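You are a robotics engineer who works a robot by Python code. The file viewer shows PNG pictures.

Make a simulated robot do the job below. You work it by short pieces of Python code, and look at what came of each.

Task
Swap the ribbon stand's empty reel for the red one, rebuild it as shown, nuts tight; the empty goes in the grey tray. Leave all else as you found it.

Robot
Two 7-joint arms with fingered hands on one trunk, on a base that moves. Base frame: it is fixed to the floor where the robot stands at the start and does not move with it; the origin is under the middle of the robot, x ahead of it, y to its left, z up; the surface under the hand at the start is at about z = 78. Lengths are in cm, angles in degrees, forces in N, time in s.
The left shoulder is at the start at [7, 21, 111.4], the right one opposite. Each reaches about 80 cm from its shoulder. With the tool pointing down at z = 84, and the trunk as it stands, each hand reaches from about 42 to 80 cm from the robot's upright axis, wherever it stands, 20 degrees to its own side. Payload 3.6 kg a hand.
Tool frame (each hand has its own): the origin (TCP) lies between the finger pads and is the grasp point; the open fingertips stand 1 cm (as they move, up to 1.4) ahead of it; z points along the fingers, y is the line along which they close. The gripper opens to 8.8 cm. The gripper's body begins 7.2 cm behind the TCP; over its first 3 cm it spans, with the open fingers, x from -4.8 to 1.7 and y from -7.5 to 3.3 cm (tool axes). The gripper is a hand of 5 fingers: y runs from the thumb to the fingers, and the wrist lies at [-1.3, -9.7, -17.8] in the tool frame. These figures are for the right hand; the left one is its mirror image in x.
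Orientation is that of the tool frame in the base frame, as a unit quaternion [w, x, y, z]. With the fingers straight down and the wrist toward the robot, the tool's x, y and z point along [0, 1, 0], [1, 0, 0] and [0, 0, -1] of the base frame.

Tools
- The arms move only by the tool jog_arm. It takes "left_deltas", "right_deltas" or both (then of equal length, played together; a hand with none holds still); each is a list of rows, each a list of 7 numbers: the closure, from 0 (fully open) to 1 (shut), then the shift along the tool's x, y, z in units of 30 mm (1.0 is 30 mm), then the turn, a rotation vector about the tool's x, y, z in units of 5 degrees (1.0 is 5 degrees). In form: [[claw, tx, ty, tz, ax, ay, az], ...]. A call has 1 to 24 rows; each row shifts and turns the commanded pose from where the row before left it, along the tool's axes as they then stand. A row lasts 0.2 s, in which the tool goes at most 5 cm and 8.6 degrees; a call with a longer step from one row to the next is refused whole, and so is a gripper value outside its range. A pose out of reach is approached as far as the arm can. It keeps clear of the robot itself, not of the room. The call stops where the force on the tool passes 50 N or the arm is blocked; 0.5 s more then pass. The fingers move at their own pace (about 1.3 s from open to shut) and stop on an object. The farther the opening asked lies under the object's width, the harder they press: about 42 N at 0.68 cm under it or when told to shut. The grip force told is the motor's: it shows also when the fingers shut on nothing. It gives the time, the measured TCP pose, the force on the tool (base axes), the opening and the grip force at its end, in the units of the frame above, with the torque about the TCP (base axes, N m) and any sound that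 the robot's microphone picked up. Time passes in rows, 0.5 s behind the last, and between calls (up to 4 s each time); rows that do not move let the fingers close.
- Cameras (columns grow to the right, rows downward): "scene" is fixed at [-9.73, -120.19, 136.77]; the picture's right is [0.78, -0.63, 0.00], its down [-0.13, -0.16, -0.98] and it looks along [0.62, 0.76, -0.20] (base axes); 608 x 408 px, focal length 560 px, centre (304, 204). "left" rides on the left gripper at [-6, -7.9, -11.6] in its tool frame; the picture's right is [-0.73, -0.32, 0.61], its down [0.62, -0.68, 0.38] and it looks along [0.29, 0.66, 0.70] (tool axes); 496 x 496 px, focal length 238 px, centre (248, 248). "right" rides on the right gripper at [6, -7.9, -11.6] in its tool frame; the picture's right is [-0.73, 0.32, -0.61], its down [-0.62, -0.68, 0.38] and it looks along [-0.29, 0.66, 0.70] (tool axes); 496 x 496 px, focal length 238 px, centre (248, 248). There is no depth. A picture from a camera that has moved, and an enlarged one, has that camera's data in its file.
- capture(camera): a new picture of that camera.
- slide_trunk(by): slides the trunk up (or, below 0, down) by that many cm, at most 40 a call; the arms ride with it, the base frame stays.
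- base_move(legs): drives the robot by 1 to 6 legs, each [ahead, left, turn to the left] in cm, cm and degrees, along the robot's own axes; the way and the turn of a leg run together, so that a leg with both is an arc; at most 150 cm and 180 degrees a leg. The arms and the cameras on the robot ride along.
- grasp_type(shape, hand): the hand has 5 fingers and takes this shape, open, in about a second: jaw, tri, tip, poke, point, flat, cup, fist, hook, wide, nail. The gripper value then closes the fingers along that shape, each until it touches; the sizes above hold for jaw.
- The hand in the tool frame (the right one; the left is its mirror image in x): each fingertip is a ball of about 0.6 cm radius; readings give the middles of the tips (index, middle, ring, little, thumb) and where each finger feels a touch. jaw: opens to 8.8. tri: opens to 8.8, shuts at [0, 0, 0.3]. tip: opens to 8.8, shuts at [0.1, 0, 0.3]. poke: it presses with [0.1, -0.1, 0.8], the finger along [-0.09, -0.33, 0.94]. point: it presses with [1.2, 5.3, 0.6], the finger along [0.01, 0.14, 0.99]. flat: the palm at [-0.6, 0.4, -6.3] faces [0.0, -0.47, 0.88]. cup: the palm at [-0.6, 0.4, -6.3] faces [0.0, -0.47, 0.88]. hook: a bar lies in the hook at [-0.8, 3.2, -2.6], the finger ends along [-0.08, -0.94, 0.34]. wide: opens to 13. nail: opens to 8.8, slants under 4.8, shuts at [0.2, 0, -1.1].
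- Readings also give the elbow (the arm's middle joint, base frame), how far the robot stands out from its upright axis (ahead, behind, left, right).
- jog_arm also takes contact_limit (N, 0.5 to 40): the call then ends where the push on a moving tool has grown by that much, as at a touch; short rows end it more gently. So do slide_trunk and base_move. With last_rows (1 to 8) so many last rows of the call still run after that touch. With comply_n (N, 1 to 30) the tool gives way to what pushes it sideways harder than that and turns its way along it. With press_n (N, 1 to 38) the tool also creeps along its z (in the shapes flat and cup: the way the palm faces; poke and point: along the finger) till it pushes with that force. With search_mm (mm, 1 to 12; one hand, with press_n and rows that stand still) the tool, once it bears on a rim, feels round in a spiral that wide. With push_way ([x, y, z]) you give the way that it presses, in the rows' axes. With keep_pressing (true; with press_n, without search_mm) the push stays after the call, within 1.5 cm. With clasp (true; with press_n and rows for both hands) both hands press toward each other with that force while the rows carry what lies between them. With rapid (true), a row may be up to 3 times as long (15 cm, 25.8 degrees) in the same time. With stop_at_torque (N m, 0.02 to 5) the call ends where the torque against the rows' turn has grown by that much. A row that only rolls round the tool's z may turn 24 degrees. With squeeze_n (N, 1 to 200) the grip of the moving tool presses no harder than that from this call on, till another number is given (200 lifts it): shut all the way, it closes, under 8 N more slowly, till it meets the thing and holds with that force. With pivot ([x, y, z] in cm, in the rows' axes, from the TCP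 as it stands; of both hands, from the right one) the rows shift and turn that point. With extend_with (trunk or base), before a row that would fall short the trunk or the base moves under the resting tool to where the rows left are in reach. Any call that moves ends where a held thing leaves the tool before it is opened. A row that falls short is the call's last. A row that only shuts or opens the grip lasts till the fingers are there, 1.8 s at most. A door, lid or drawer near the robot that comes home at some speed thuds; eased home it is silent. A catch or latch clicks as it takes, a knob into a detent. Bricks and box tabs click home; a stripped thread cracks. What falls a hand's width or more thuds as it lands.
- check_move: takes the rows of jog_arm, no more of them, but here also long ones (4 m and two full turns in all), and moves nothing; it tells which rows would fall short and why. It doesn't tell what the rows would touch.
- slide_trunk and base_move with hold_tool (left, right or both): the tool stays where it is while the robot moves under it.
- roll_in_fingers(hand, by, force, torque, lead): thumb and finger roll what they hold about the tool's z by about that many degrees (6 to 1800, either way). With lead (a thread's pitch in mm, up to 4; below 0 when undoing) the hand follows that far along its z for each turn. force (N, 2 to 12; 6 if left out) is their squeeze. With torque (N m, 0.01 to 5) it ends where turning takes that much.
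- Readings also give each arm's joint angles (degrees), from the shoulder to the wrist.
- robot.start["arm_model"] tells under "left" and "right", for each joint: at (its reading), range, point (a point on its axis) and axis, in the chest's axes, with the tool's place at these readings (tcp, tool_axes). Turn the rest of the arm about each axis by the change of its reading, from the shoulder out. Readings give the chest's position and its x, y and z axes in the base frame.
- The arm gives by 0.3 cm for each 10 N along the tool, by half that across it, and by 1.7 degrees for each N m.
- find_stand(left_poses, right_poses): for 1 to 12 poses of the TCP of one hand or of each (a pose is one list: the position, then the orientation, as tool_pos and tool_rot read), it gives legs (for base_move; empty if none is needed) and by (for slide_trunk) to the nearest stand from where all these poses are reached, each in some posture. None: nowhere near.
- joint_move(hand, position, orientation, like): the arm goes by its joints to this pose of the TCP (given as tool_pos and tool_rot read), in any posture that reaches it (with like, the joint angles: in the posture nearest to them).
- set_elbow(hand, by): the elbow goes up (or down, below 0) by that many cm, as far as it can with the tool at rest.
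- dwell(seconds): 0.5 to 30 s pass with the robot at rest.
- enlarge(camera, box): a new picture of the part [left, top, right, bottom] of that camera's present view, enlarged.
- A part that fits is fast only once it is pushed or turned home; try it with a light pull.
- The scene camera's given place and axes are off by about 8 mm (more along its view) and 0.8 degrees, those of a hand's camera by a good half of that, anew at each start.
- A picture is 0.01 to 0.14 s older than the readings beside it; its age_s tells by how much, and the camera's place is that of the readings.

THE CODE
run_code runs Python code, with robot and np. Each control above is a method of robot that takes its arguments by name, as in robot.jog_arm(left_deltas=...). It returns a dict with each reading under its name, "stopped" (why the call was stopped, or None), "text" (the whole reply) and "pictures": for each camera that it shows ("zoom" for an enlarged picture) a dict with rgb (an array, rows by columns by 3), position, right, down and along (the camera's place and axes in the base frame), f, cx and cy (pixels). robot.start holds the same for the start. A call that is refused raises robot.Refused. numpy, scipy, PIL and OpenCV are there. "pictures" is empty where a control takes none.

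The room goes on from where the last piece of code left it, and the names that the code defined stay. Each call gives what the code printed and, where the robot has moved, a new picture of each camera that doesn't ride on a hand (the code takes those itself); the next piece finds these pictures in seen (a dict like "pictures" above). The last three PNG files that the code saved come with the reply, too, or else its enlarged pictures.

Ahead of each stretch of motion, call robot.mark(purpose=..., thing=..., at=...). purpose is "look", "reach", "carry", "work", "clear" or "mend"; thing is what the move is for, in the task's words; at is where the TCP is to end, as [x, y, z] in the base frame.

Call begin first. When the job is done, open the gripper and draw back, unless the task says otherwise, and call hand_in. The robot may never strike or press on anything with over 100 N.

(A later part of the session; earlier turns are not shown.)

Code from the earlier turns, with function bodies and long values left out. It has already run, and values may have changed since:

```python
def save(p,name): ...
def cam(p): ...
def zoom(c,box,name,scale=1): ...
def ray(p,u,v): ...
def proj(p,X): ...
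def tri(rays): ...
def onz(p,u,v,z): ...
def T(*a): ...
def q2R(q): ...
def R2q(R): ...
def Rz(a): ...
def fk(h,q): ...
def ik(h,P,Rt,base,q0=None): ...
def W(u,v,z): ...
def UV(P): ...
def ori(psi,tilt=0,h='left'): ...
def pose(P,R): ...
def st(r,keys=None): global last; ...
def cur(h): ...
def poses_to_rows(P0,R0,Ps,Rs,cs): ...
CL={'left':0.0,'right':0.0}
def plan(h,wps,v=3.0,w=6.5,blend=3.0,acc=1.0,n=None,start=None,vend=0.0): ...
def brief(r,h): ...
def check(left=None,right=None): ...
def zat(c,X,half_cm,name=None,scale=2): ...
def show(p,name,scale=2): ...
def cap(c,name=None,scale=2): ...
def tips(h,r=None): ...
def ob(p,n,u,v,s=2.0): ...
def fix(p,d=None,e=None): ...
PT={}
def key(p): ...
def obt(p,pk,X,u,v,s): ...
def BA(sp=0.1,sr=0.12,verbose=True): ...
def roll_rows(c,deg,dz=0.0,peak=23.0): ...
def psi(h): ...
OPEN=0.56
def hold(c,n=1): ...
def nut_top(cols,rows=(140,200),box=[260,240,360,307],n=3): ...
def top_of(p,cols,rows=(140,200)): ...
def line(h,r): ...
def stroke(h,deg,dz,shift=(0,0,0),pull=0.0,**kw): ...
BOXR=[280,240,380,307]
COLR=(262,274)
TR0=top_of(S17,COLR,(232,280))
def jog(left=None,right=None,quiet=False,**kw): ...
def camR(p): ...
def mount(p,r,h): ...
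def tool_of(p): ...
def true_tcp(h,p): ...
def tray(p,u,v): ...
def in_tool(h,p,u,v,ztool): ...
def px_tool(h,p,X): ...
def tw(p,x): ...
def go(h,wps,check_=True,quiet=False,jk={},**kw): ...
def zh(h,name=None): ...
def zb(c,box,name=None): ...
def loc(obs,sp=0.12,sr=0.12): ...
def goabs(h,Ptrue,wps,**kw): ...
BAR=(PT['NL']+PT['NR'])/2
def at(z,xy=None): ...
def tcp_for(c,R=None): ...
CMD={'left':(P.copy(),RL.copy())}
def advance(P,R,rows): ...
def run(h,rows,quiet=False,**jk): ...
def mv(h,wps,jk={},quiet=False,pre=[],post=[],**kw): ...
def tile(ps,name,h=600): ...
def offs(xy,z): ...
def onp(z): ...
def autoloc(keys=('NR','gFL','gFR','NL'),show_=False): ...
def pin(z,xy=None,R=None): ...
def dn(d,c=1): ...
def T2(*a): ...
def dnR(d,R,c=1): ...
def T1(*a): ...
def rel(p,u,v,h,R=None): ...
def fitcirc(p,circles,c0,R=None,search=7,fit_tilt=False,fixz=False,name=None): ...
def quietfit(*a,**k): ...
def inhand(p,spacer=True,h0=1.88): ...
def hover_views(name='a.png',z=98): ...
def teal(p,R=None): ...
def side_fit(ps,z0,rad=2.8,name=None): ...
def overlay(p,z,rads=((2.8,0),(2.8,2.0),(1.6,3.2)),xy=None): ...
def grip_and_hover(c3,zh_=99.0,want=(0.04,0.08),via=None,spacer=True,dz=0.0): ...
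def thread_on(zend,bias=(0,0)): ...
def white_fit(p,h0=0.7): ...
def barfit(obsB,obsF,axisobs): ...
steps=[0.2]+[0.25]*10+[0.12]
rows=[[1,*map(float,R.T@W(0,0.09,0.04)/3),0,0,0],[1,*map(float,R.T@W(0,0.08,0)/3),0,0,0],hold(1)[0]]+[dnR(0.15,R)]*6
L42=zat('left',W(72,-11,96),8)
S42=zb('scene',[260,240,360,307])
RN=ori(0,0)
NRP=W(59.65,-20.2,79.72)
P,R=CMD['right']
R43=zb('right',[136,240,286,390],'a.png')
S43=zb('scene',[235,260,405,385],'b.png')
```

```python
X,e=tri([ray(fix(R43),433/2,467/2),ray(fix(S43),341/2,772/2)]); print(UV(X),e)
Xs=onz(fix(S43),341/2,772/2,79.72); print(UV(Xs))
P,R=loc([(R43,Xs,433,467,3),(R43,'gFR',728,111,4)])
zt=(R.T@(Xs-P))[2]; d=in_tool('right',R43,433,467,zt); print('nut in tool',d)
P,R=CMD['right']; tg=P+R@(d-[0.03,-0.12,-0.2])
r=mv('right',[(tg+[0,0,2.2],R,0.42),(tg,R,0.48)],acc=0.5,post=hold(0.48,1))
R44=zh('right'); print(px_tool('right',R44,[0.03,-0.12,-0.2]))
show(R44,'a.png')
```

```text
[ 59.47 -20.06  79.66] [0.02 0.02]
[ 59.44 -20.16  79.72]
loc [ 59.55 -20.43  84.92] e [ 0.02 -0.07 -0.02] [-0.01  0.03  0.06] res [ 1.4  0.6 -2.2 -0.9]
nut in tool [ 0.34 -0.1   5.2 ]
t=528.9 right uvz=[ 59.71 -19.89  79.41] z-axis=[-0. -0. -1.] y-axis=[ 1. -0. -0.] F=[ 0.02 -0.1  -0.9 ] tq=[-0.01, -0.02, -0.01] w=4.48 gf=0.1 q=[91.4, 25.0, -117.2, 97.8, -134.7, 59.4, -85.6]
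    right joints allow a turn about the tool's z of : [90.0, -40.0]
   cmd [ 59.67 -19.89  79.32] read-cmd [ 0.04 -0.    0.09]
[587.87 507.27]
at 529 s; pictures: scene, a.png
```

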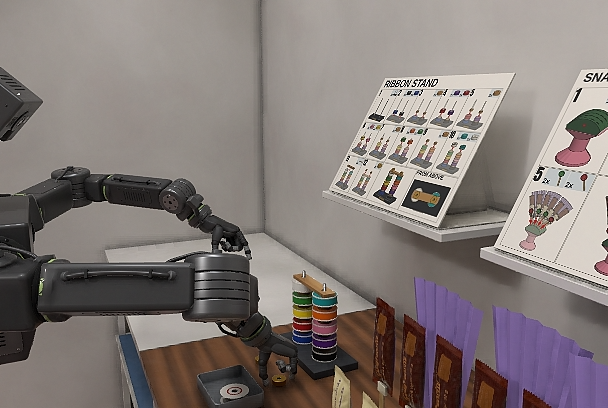

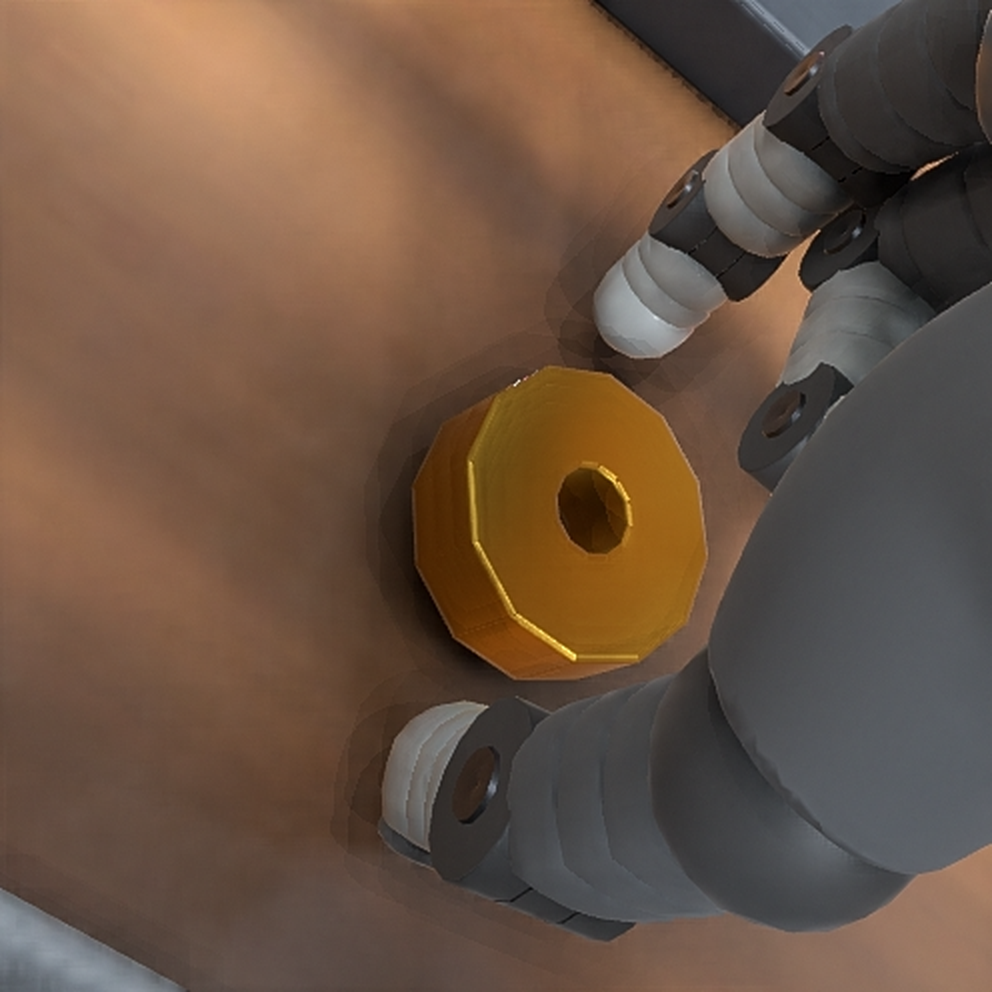

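```python
r=run('right',hold(1)+hold(1,2),squeeze_n=10,quiet=True); print(r['right_touch'],r['right_grip_width'],r['right_mean force'])
R30_=ori(30,0); hv=PT['NR']+[0,0,1.7]+W(0.2,0.17,0)
robot.mark(purpose='carry',thing='right nut',at=[float(x) for x in PT['NR']+[0,0,0.3]])
P,R=CMD['right']
r=mv('right',[(P+[0,0,12],R),(W(63,-18.5,100.3),ori(15,0)),(hv+[0,0,1.3],R30_),(hv,R30_)],v=2.8,blend=[5,4,0.6],acc=0.5,post=hold(1,1))
R45=zh('right'); L45=zat('left',W(72,-16,97.5),4); S45=zb('scene',[280,240,380,307]); tile([R45,L45],'a.png',900); show(S45,'b.png')
for p in (L45,S45): print(proj(fix(p),np.array([PT['NR'],PT['NR']+[0,0,1.95]]))*2)
```

```text
cmd [ 59.67 -19.89  79.32] read-cmd [ 0.04 -0.    0.08]
[[0.06, 1.42, 0.34], None, None, None, [-0.11, -1.43, 0.22]] 2.24 [0.03, 0.01, -0.04]
t=535.0 right uvz=[ 72.17 -16.11  98.61] z-axis=[ 0. -0. -1.] y-axis=[0.87 0.49 0.  ] F=[-0.03 -1.14  0.1 ] tq=[-0.02, -0.01, 0.0] w=2.14 gf=9.6 q=[99.8, 14.2, -98.0, 56.7, -88.4, 54.5, -164.5]
    right_touch : [[0.07, 1.44, 0.32], None, None, None, [-0.08, -1.43, 0.4]]
    right joints allow a turn about the tool's z of : [70.0, 0.0]
   cmd [ 72.31 -15.83  98.56] read-cmd [-0.14 -0.28  0.05]
[[374.07 535.36]
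 [454.82 304.8 ]]
[[542.23 530.67]
 [542.24 425.72]]
at 535 s; pictures: scene, a.png, b.png
```

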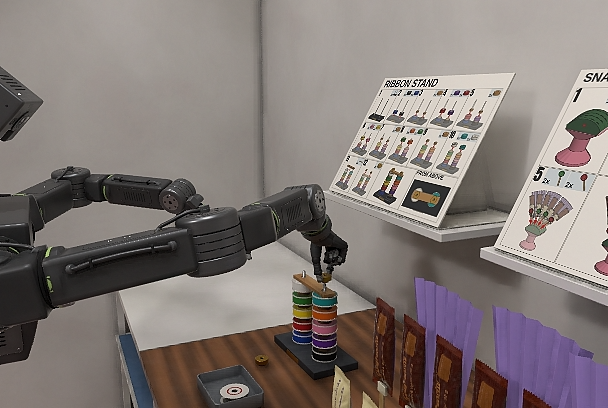

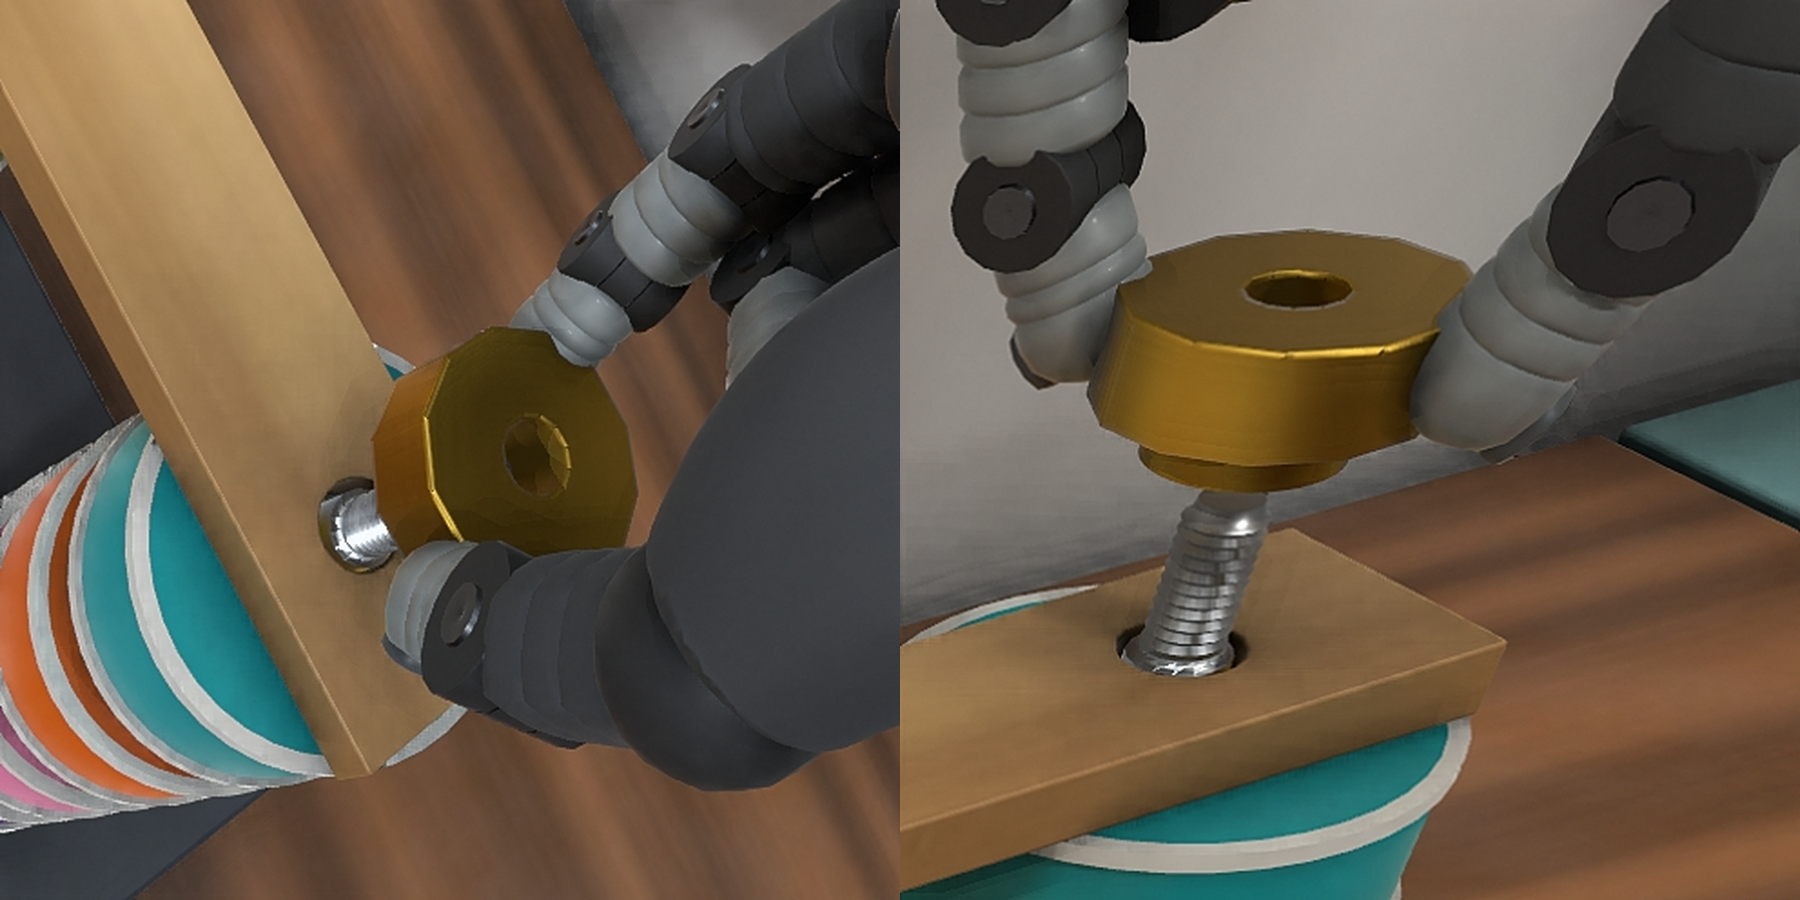

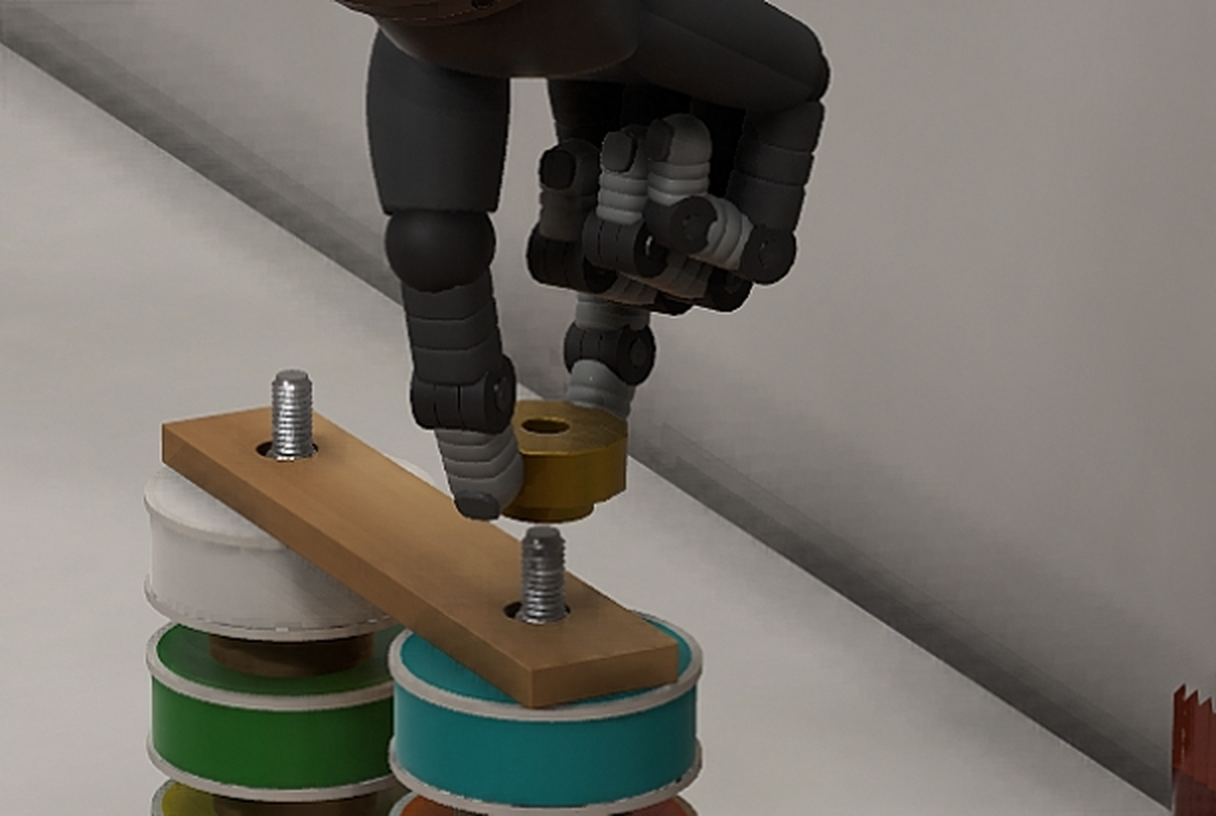

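```python
P,R=CMD['right']
rows=[[1,*map(float,R.T@W(-0.055,-0.035,-0.12)/3),0,0,0]]+[dnR(0.15,R)]*11
r=run('right',rows,contact_limit=3)
print('rise',(TR0-nut_top(COLR,(200,280),BOXR))/29)
R46=zh('right'); L46=zat('left',W(72,-16,97.5),4); S46=zb('scene',BOXR); tile([R46,L46,S46],'a.png',520)
```

```text
STOPPED: stopped in row 12 (right hand): the force on the tool changed by as much as was asked; the commanded pose now lies on the row's line, as far along as the tool got
t=537.9 right uvz=[ 72.18 -16.03  97.21] z-axis=[ 0.  0. -1.] y-axis=[0.87 0.49 0.  ] F=[-0.01 -2.06  0.8 ] tq=[0.0, 0.05, -0.01] w=2.17 gf=10.0 q=[98.5, 14.3, -98.5, 57.2, -89.4, 53.1, -163.8]
    right_touch : [[0.06, 1.32, 0.32], None, None, None, [-0.06, -1.51, 0.24]]
    right joints allow a turn about the tool's z of : [70.0, 0.0]
    stopped in row 12 (right hand) : the force on the tool changed by as much as was asked; the commanded pose now lies on the row's line, as far along as the tool got
   cmd [ 72.27 -15.86  97.2 ] read-cmd [-0.09 -0.17  0.01]
rise 0.44417312226959565
at 538 s; pictures: scene, a.png
```

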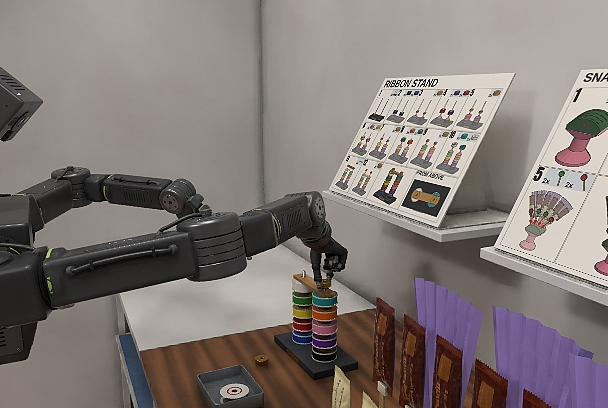

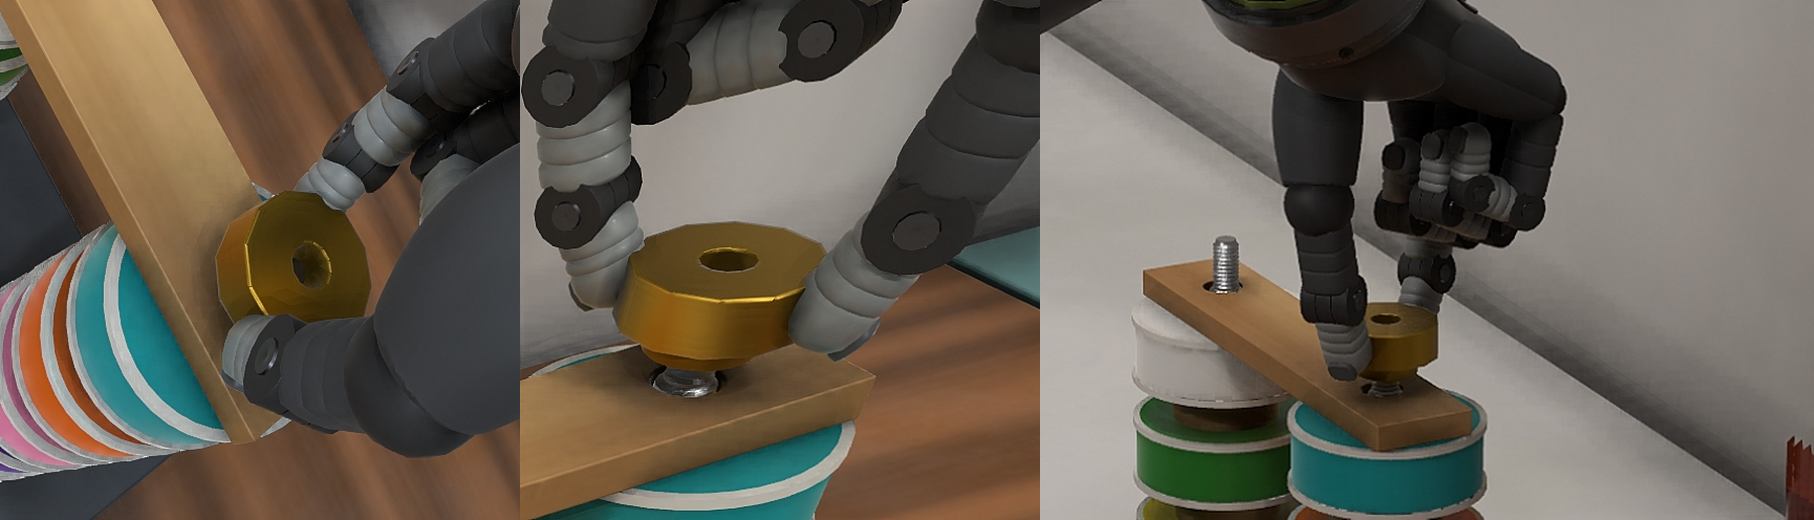

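```python
robot.mark(purpose='work',thing='right nut',at=[float(x) for x in PT['NR']+[0,0,-0.2]])
P,R=CMD['right']
rows=roll_rows(1,72,0.08,17); rows[0][1:3]=[float(x) for x in (R.T@W(-0.02,-0.05,0)/3)[:2]]
r=jog(right=rows,quiet=True); line('right',r); print(psi('right'))
def riseR():
    L=zat('left',W(72,-16,97.5),4); return L
for i in range(3):
    r=stroke('right',72,0.03,(0,0,-0.03) if i==0 else (0,0,0)); line('right',r); print('   rise',(TR0-nut_top(COLR,(200,280),BOXR))/29,psi('right'))
R46=zh('right'); L46=zat('left',W(72,-16,97.5),4); S46=zb('scene',BOXR); tile([R46,L46,S46],'a.png',520)
```

```text
539.7 [ 72.19 -16.03  97.17] F [-0.66 -0.68  0.6 ] tq [0.01, -0.03, 0.01] tips [0.06, 1.72, 0.3] [-0.04, -1.85, 0.21]  
-42.01100979238886
545.3 [ 72.28 -16.09  97.16] F [-1.3  -3.51  0.3 ] tq [-0.02, -0.04, 0.04] tips [0.08, 1.69, 0.38] [-0.21, -1.84, 0.17]  
   rise 0.4060963246952377 -42.23107658468995
551.1 [ 72.29 -16.09  97.16] F [ 0.57 -3.16  0.5 ] tq [-0.07, 0.01, 0.02] tips [0.08, 1.58, 0.39] [-0.07, -1.88, 0.19]  
   rise 0.3835686645353972 -42.230439825196186
556.7 [ 72.36 -16.1   97.15] F [-3.31 -2.46 -0.1 ] tq [-0.02, -0.01, 0.03] tips [-0.05, 1.58, 0.27] [-0.08, -2.07, 0.17]  
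   rise 0.36846776453974184 -42.12092975957185
at 557 s; pictures: scene, a.png
```

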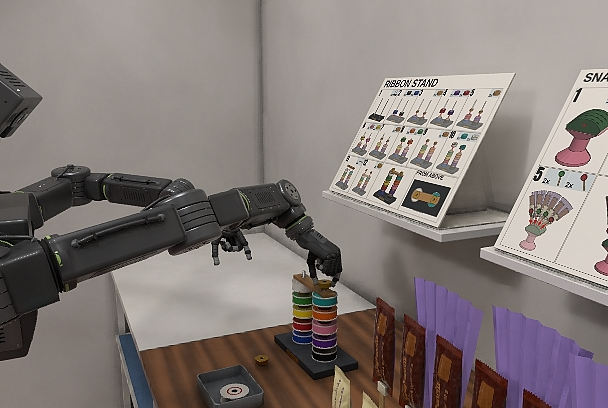

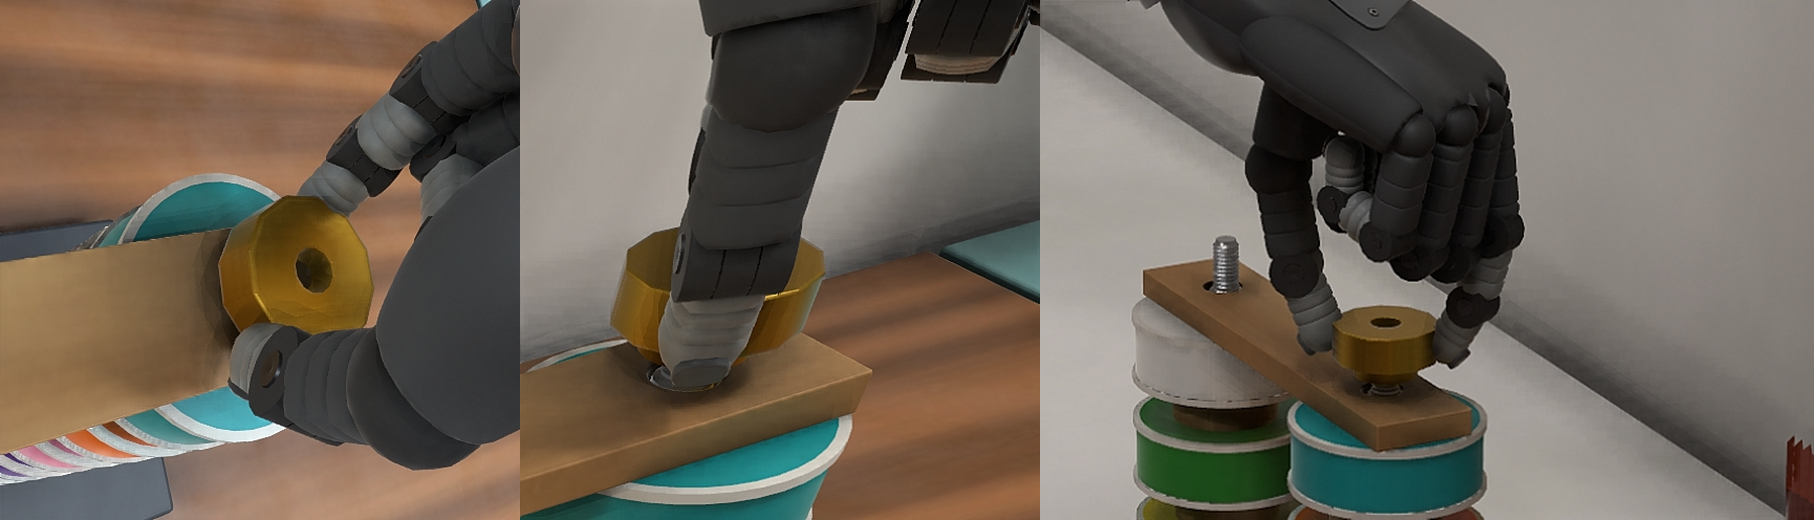

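```python
sh=ori(-42,0).T@W(-0.08,-0.08,-0.02)
for i in range(16):
    r=stroke('right',72,0.024,tuple(float(x) for x in sh) if i==0 else (0,0,0)); line('right',r)
    rs=(TR0-nut_top(COLR,(200,280),BOXR))/29; print('   rise',round(rs,3),round(psi('right'),1))
    if rs<0.045 or r['stopped'] or r['right_ft_torque'][2]>0.09: break
R46=zh('right'); L46=zat('left',W(72,-16,97.5),4); S46=zb('scene',BOXR); tile([R46,L46,S46],'a.png',520)
```

```text
562.4 [ 72.17 -16.14  97.01] F [ 2.81 -0.55 -0.1 ] tq [-0.02, -0.02, 0.04] tips [0.02, 1.73, 0.38] [0.05, -1.84, 0.19]  
   rise 0.347 -42.0
568.6 [ 72.12 -16.02  97.06] F [ 2.51 -2.27  0.1 ] tq [-0.02, -0.01, 0.02] tips [0.1, 1.75, 0.29] [-0.01, -1.83, 0.27]  
   rise 0.317 -41.9
574.3 [ 72.01 -16.2   96.98] F [ 0.39 -0.73  1.5 ] tq [-0.04, -0.02, 0.02] tips [0.06, 1.78, 0.32] [-0.13, -1.79, 0.22]  
   rise 0.301 -41.8
579.8 [ 72.05 -16.08  96.97] F [1.08 3.56 1.2 ] tq [-0.04, -0.01, 0.02] tips [0.13, 1.84, 0.3] [0.09, -1.71, 0.16]  
   rise 0.282 -42.2
585.4 [ 72.1  -16.08  96.99] F [-1.81  2.34  0.2 ] tq [0.01, -0.02, 0.02] tips [-0.05, 1.8, 0.25] [0.04, -1.68, 0.23]  
   rise 0.263 -42.1
591.1 [ 72.05 -16.1   96.91] F [-0.84  1.34 -1.1 ] tq [-0.02, -0.02, 0.04] tips [0.01, 1.84, 0.26] [0.03, -1.76, 0.27]  
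   rise 0.233 -42.1
596.7 [ 72.12 -16.12  96.83] F [2.58 1.25 0.  ] tq [0.0, -0.08, 0.03] tips [-0.04, 1.81, 0.35] [-0.01, -1.69, 0.36]  
   rise 0.211 -42.2
602.3 [ 72.08 -16.05  96.93] F [ 3.64  0.28 -0.3 ] tq [0.0, 0.0, 0.02] tips [-0.04, 1.81, 0.35] [0.04, -1.71, 0.17]  
   rise 0.194 -41.9
607.9 [ 72.14 -16.2   96.9 ] F [ 2.5  -0.11 -0.1 ] tq [-0.01, -0.02, 0.0] tips [-0.1, 1.7, 0.31] [-0.04, -1.89, 0.18]  
   rise 0.172 -41.9
613.4 [ 71.98 -16.19  96.99] F [ 0.11  2.5  -0.1 ] tq [-0.02, 0.02, 0.03] tips [0.08, 1.75, 0.31] [0.04, -1.78, 0.25]  
   rise 0.143 -42.2
619.0 [ 71.95 -16.    96.8 ] F [-0.02  0.51 -1.  ] tq [0.03, -0.03, -0.02] tips [-0.02, 1.76, 0.32] [0.06, -1.84, 0.32]  
   rise 0.127 -42.1
624.6 [ 72.14 -16.06  96.85] F [ 1.66  1.64 -0.9 ] tq [0.01, -0.01, 0.01] tips [0.05, 1.73, 0.38] [-0.08, -1.95, 0.19]  
   rise 0.108 -42.2
630.4 [ 72.07 -16.13  96.81] F [-0.48  0.29  0.2 ] tq [0.04, -0.01, 0.04] tips [0.02, 1.8, 0.27] [0.07, -1.74, 0.18]  
   rise 0.084 -42.0
636.0 [ 71.99 -16.1   96.76] F [-0.43  2.57  0.9 ] tq [-0.02, -0.02, 0.04] tips [0.16, 1.88, 0.31] [-0.09, -1.74, 0.29]  
   rise 0.06 -42.1
641.7 [ 72.12 -16.15  96.77] F [-0.97  0.17 -0.1 ] tq [0.04, 0.04, 0.03] tips [0.08, 1.8, 0.36] [0.0, -1.94, 0.36]  
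   rise 0.04 -42.0
at 642 s; pictures: scene, a.png
```

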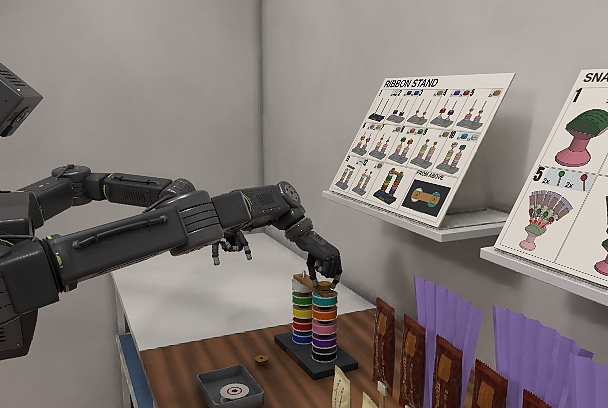

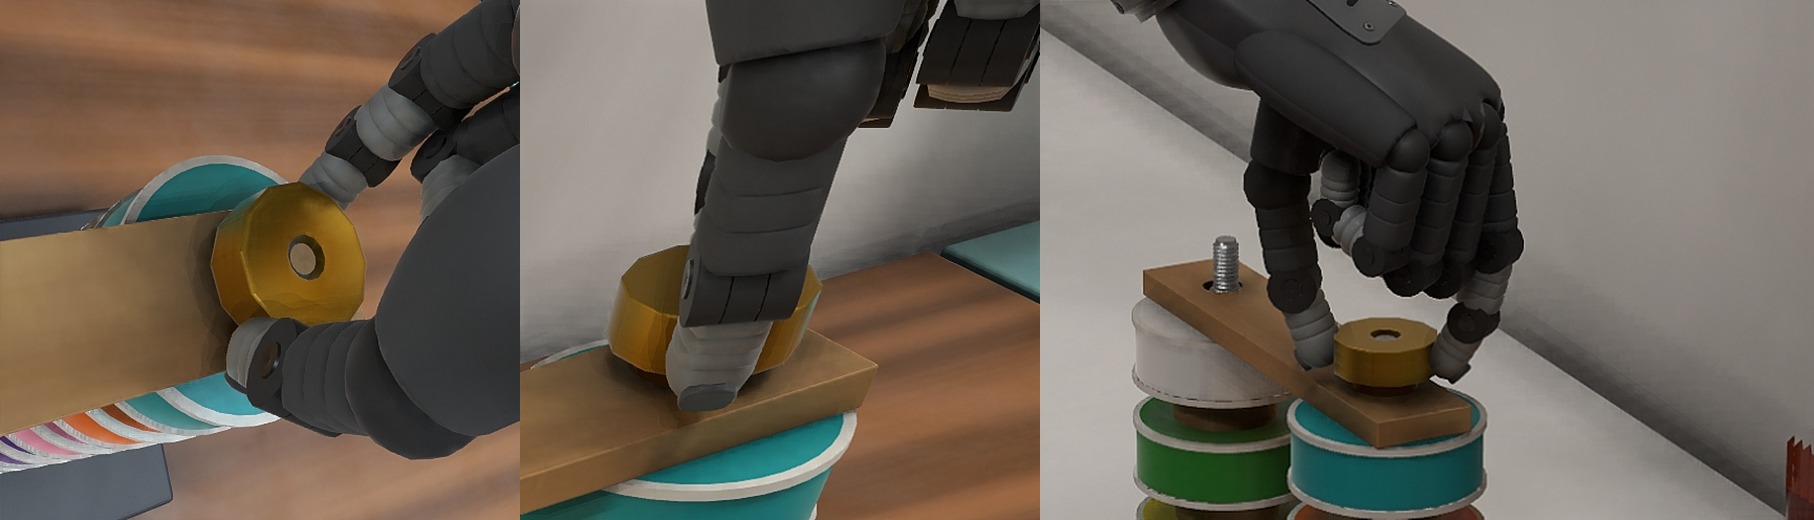

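```python
import inspect
print(psi('right'), (TR0-nut_top(COLR,(200,280),BOXR))/29)
a=zb('scene',BOXR); b=zh('right'); c=zb('scene',[235,260,405,385])
tile([a,b],'a.png',600); show(c,'b.png'); show(cap('scene'),'c.png')
```

```text
-42.01141560008516 0.03993709439043281
at 642 s; pictures: a.png, b.png, c.png
```

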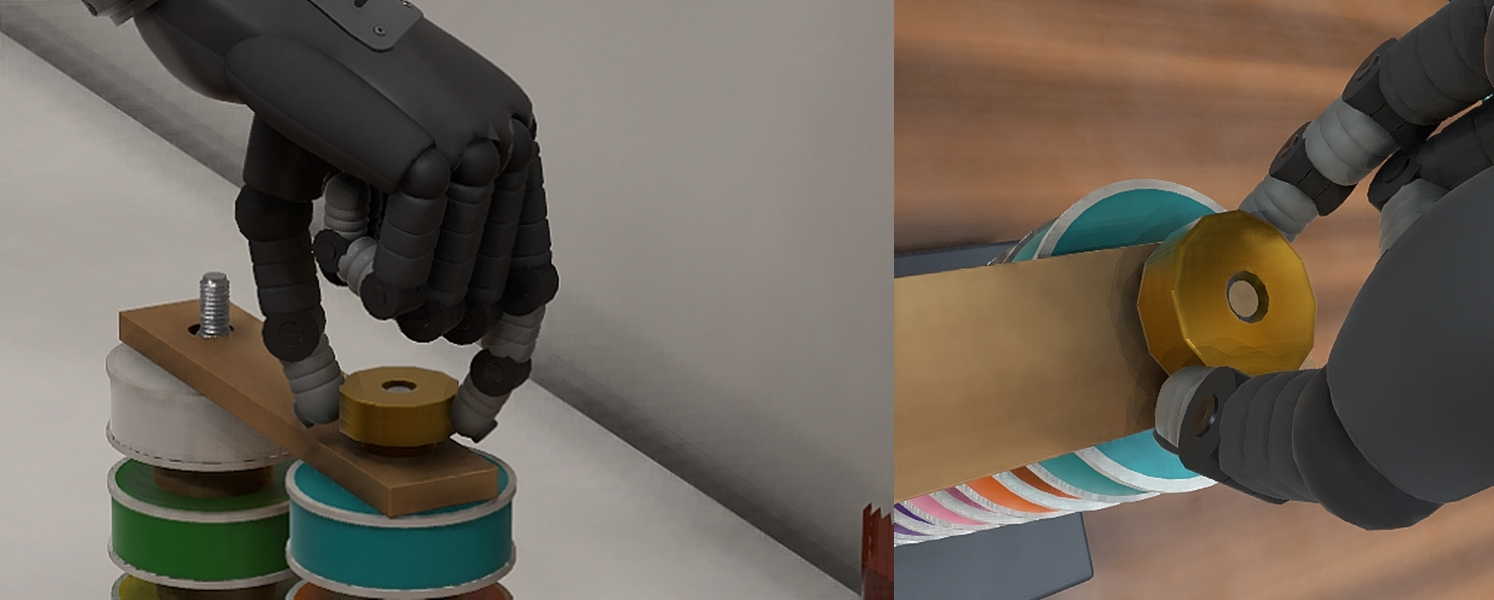

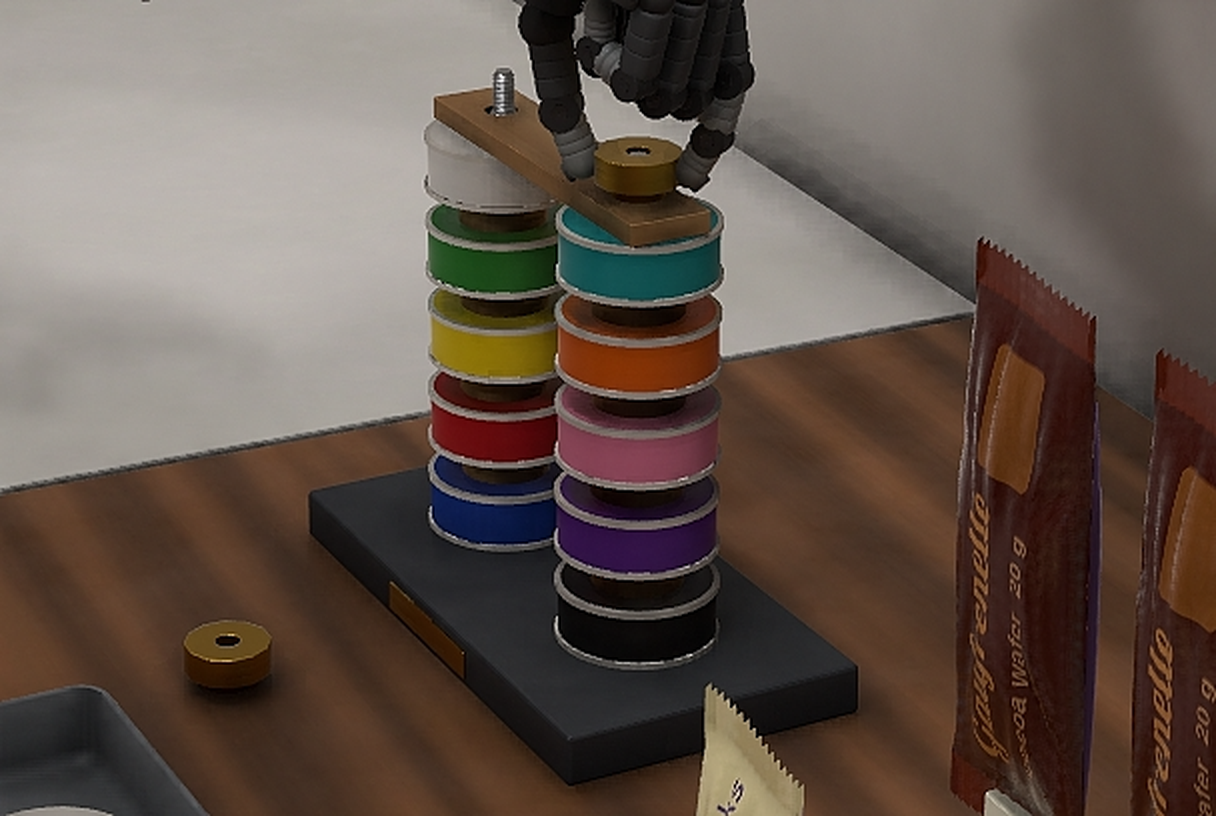

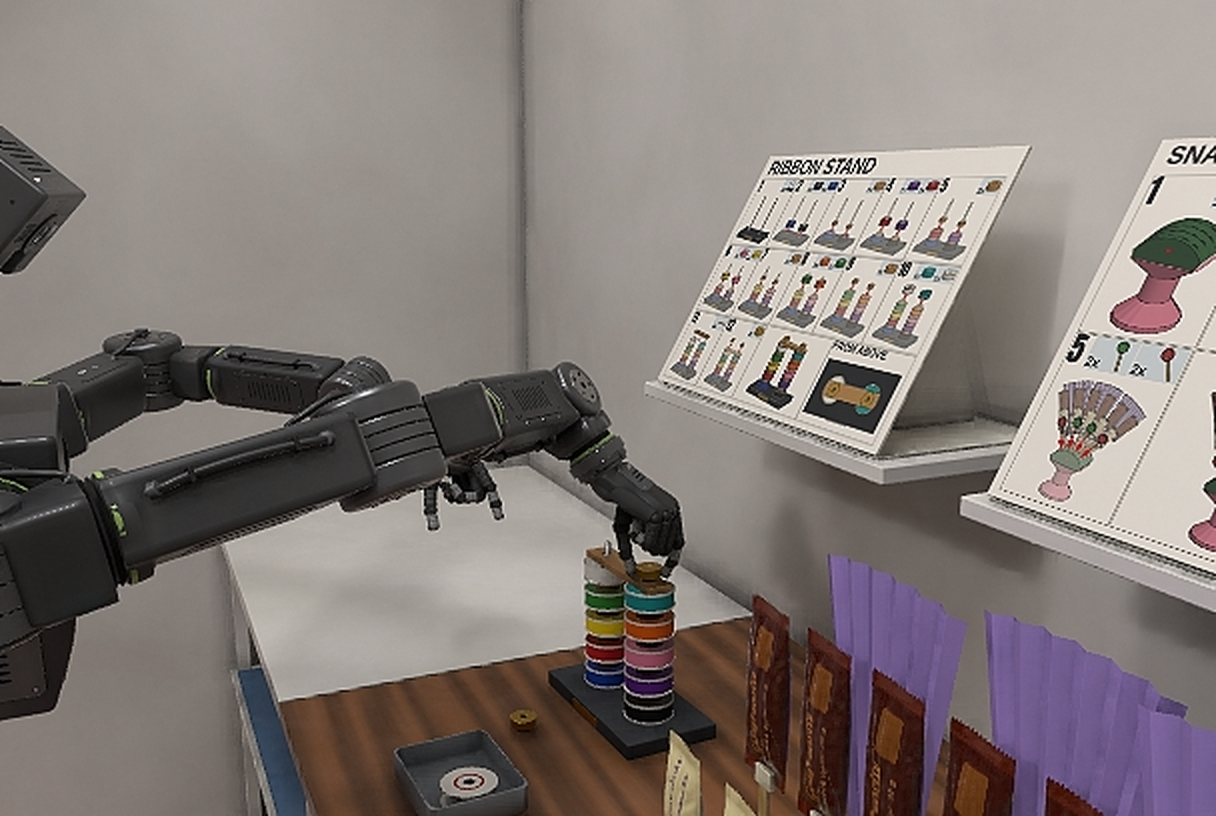

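```python
robot.mark(purpose='work',thing='right nut',at=[float(x) for x in cur('right')[0]])
r=stroke('right',72,0.024); line('right',r)
print(psi('right'),(TR0-nut_top(COLR,(200,280),BOXR))/29, r['right_finger_force'], r['right_touch'])
tile([zb('scene',BOXR),zh('right')],'a.png',600)
```

```text
647.3 [ 72.03 -16.05  96.65] F [ 1.89  0.67 -0.4 ] tq [0.03, 0.0, 0.01] tips [0.05, 1.84, 0.35] [0.09, -1.8, 0.18]  
-42.01148356081715 0.019331032881062773 10.5 [[-0.02, 1.55, 0.38], None, None, None, [0.04, -1.43, 0.16]]
at 647 s; pictures: scene, a.png
```

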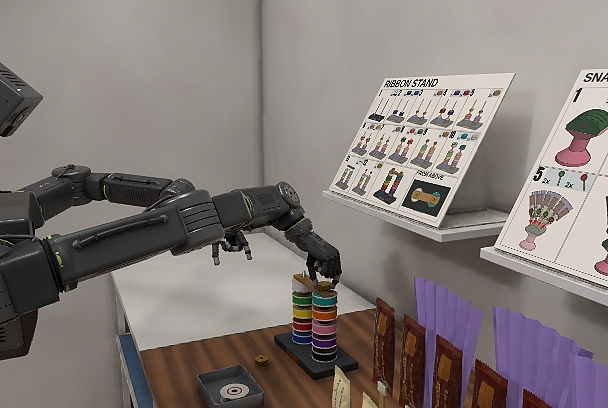

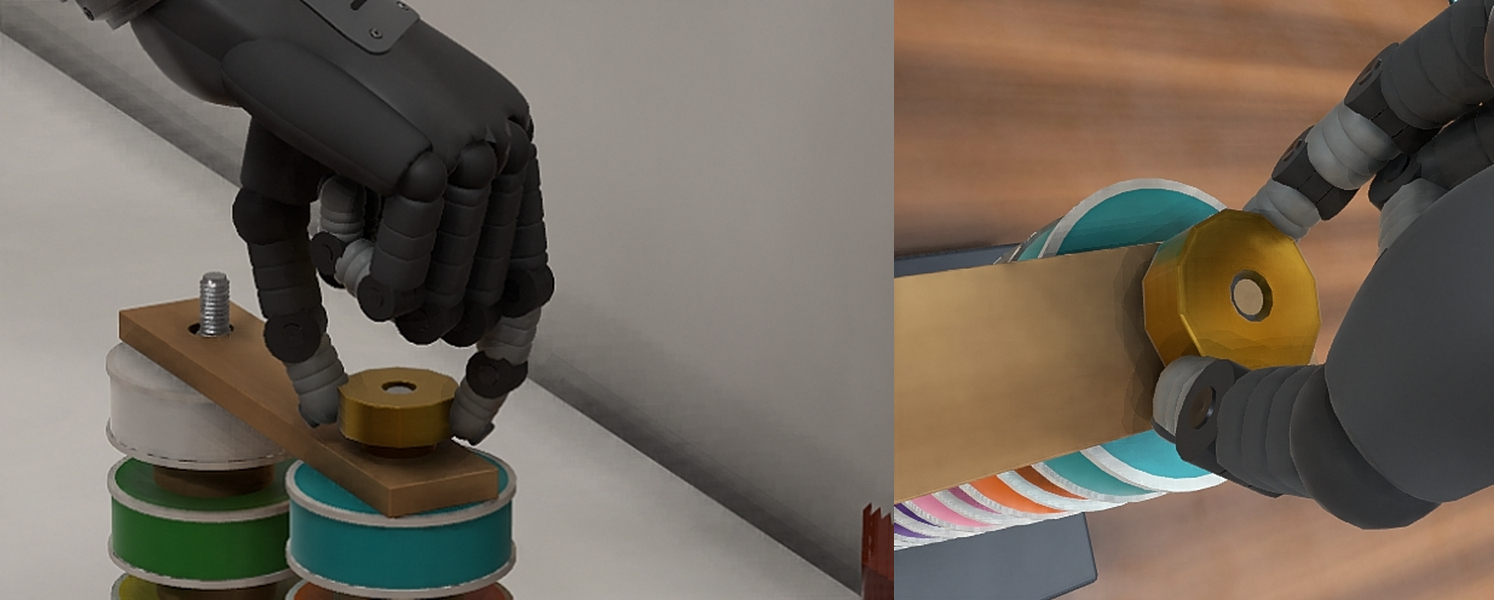

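```python
def regrip(h,deg,sq,shift=(0,0,0)):
    back=roll_rows(OPEN,-deg,0,19); back[0][1:4]=[s/3 for s in shift]
    return jog(**{h:hold(OPEN)+back+hold(OPEN)+hold(1)},quiet=True,squeeze_n=sq)
def tighten(h,deg,tq,step=6,dz=0.0):
    n=int(round(deg/step)); rows=[[1,0,0,dz/3/n,0,0,deg/n/5] for _ in range(n)]
    return jog(**{h:rows+hold(1,2)},quiet=True,stop_at_torque=tq)
r=regrip('right',72,20); line('right',r); print(psi('right'), r['right_finger_force'])
r=tighten('right',72,0.14,dz=0.015); line('right',r)
print(psi('right'),(TR0-nut_top(COLR,(200,280),BOXR))/29, r['right_finger_force'], r['right_touch'])
tile([zb('scene',BOXR),zh('right')],'a.png',600)
```

```text
651.8 [ 71.95 -16.01  96.53] F [ 0.95  1.98 -0.3 ] tq [0.02, 0.0, 0.04] tips [0.22, 1.66, 0.36] [-0.63, -1.68, 0.22]  
29.89971274847734 20.1
654.9 [ 71.95 -16.14  96.73] F [3.31 2.46 0.  ] tq [0.04, 0.0, -0.01] tips [-0.04, 1.67, 0.33] [0.17, -1.67, 0.22]  
-42.12089764772624 -0.0005607413133283255 19.7 [[-0.01, 1.39, 0.31], None, None, None, [0.09, -1.4, 0.13]]
at 655 s; pictures: scene, a.png
```

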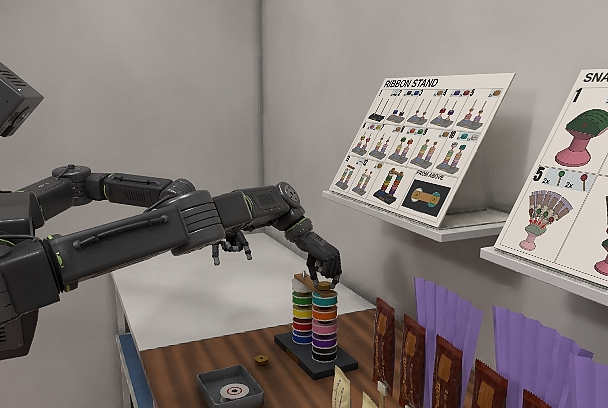

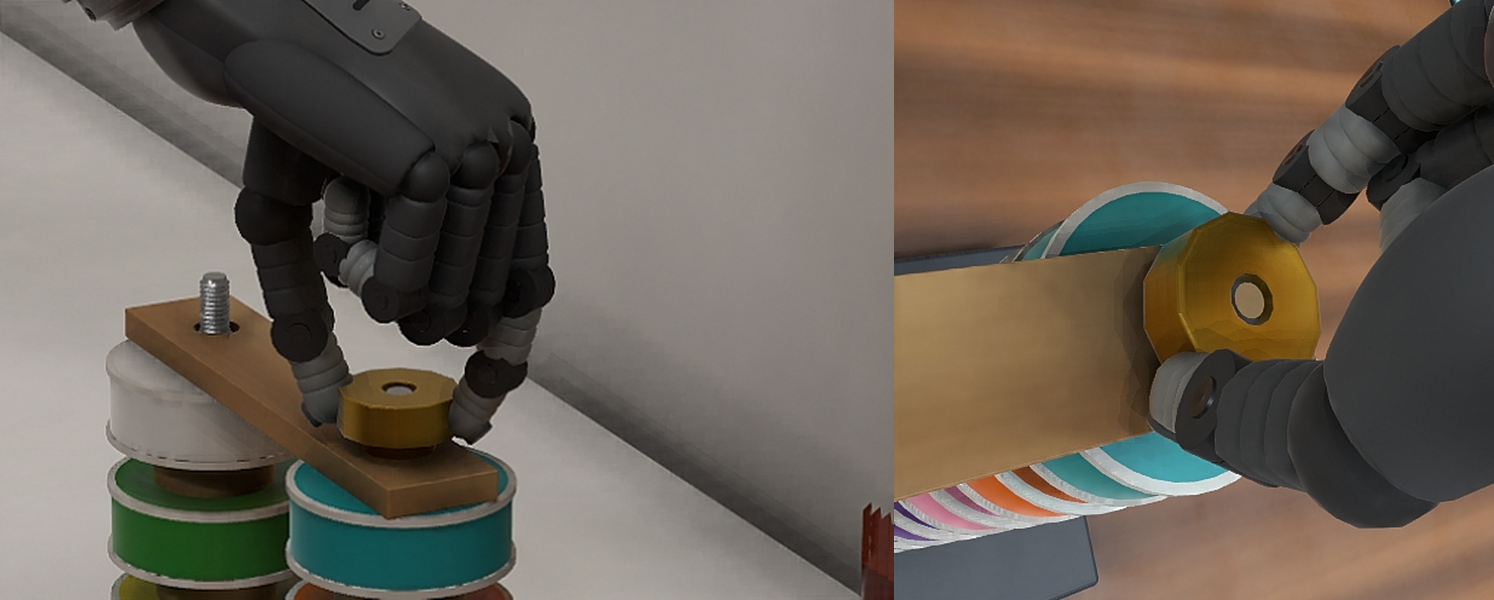

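```python
r=regrip('right',72,24); line('right',r); print(psi('right'), r['right_finger_force'])
p0=zh('right')
r=tighten('right',72,0.16,step=4,dz=0.005); line('right',r)
print(psi('right'),(TR0-nut_top(COLR,(200,280),BOXR))/29, r['right_finger_force'], r['right_touch'])
tile([zb('scene',BOXR),zh('right')],'a.png',600); show(zb('scene',[235,260,405,385]),'b.png')
```

```text
659.3 [ 72.04 -16.01  96.67] F [ 0.86  1.96 -0.4 ] tq [0.0, 0.02, 0.06] tips [0.21, 1.68, 0.31] [0.03, -1.67, 0.23]  
29.89968946790147 24.0
664.7 [ 72.12 -16.03  96.77] F [ 3.74  2.36 -0.4 ] tq [-0.03, -0.03, 0.13] tips [0.05, 1.52, 0.26] [-0.01, -1.86, 0.15]  
-42.12089764772624 -0.029928255569871977 23.9 [[-0.02, 1.47, 0.28], None, None, None, [0.07, -1.43, 0.19]]
at 665 s; pictures: scene, a.png, b.png
```

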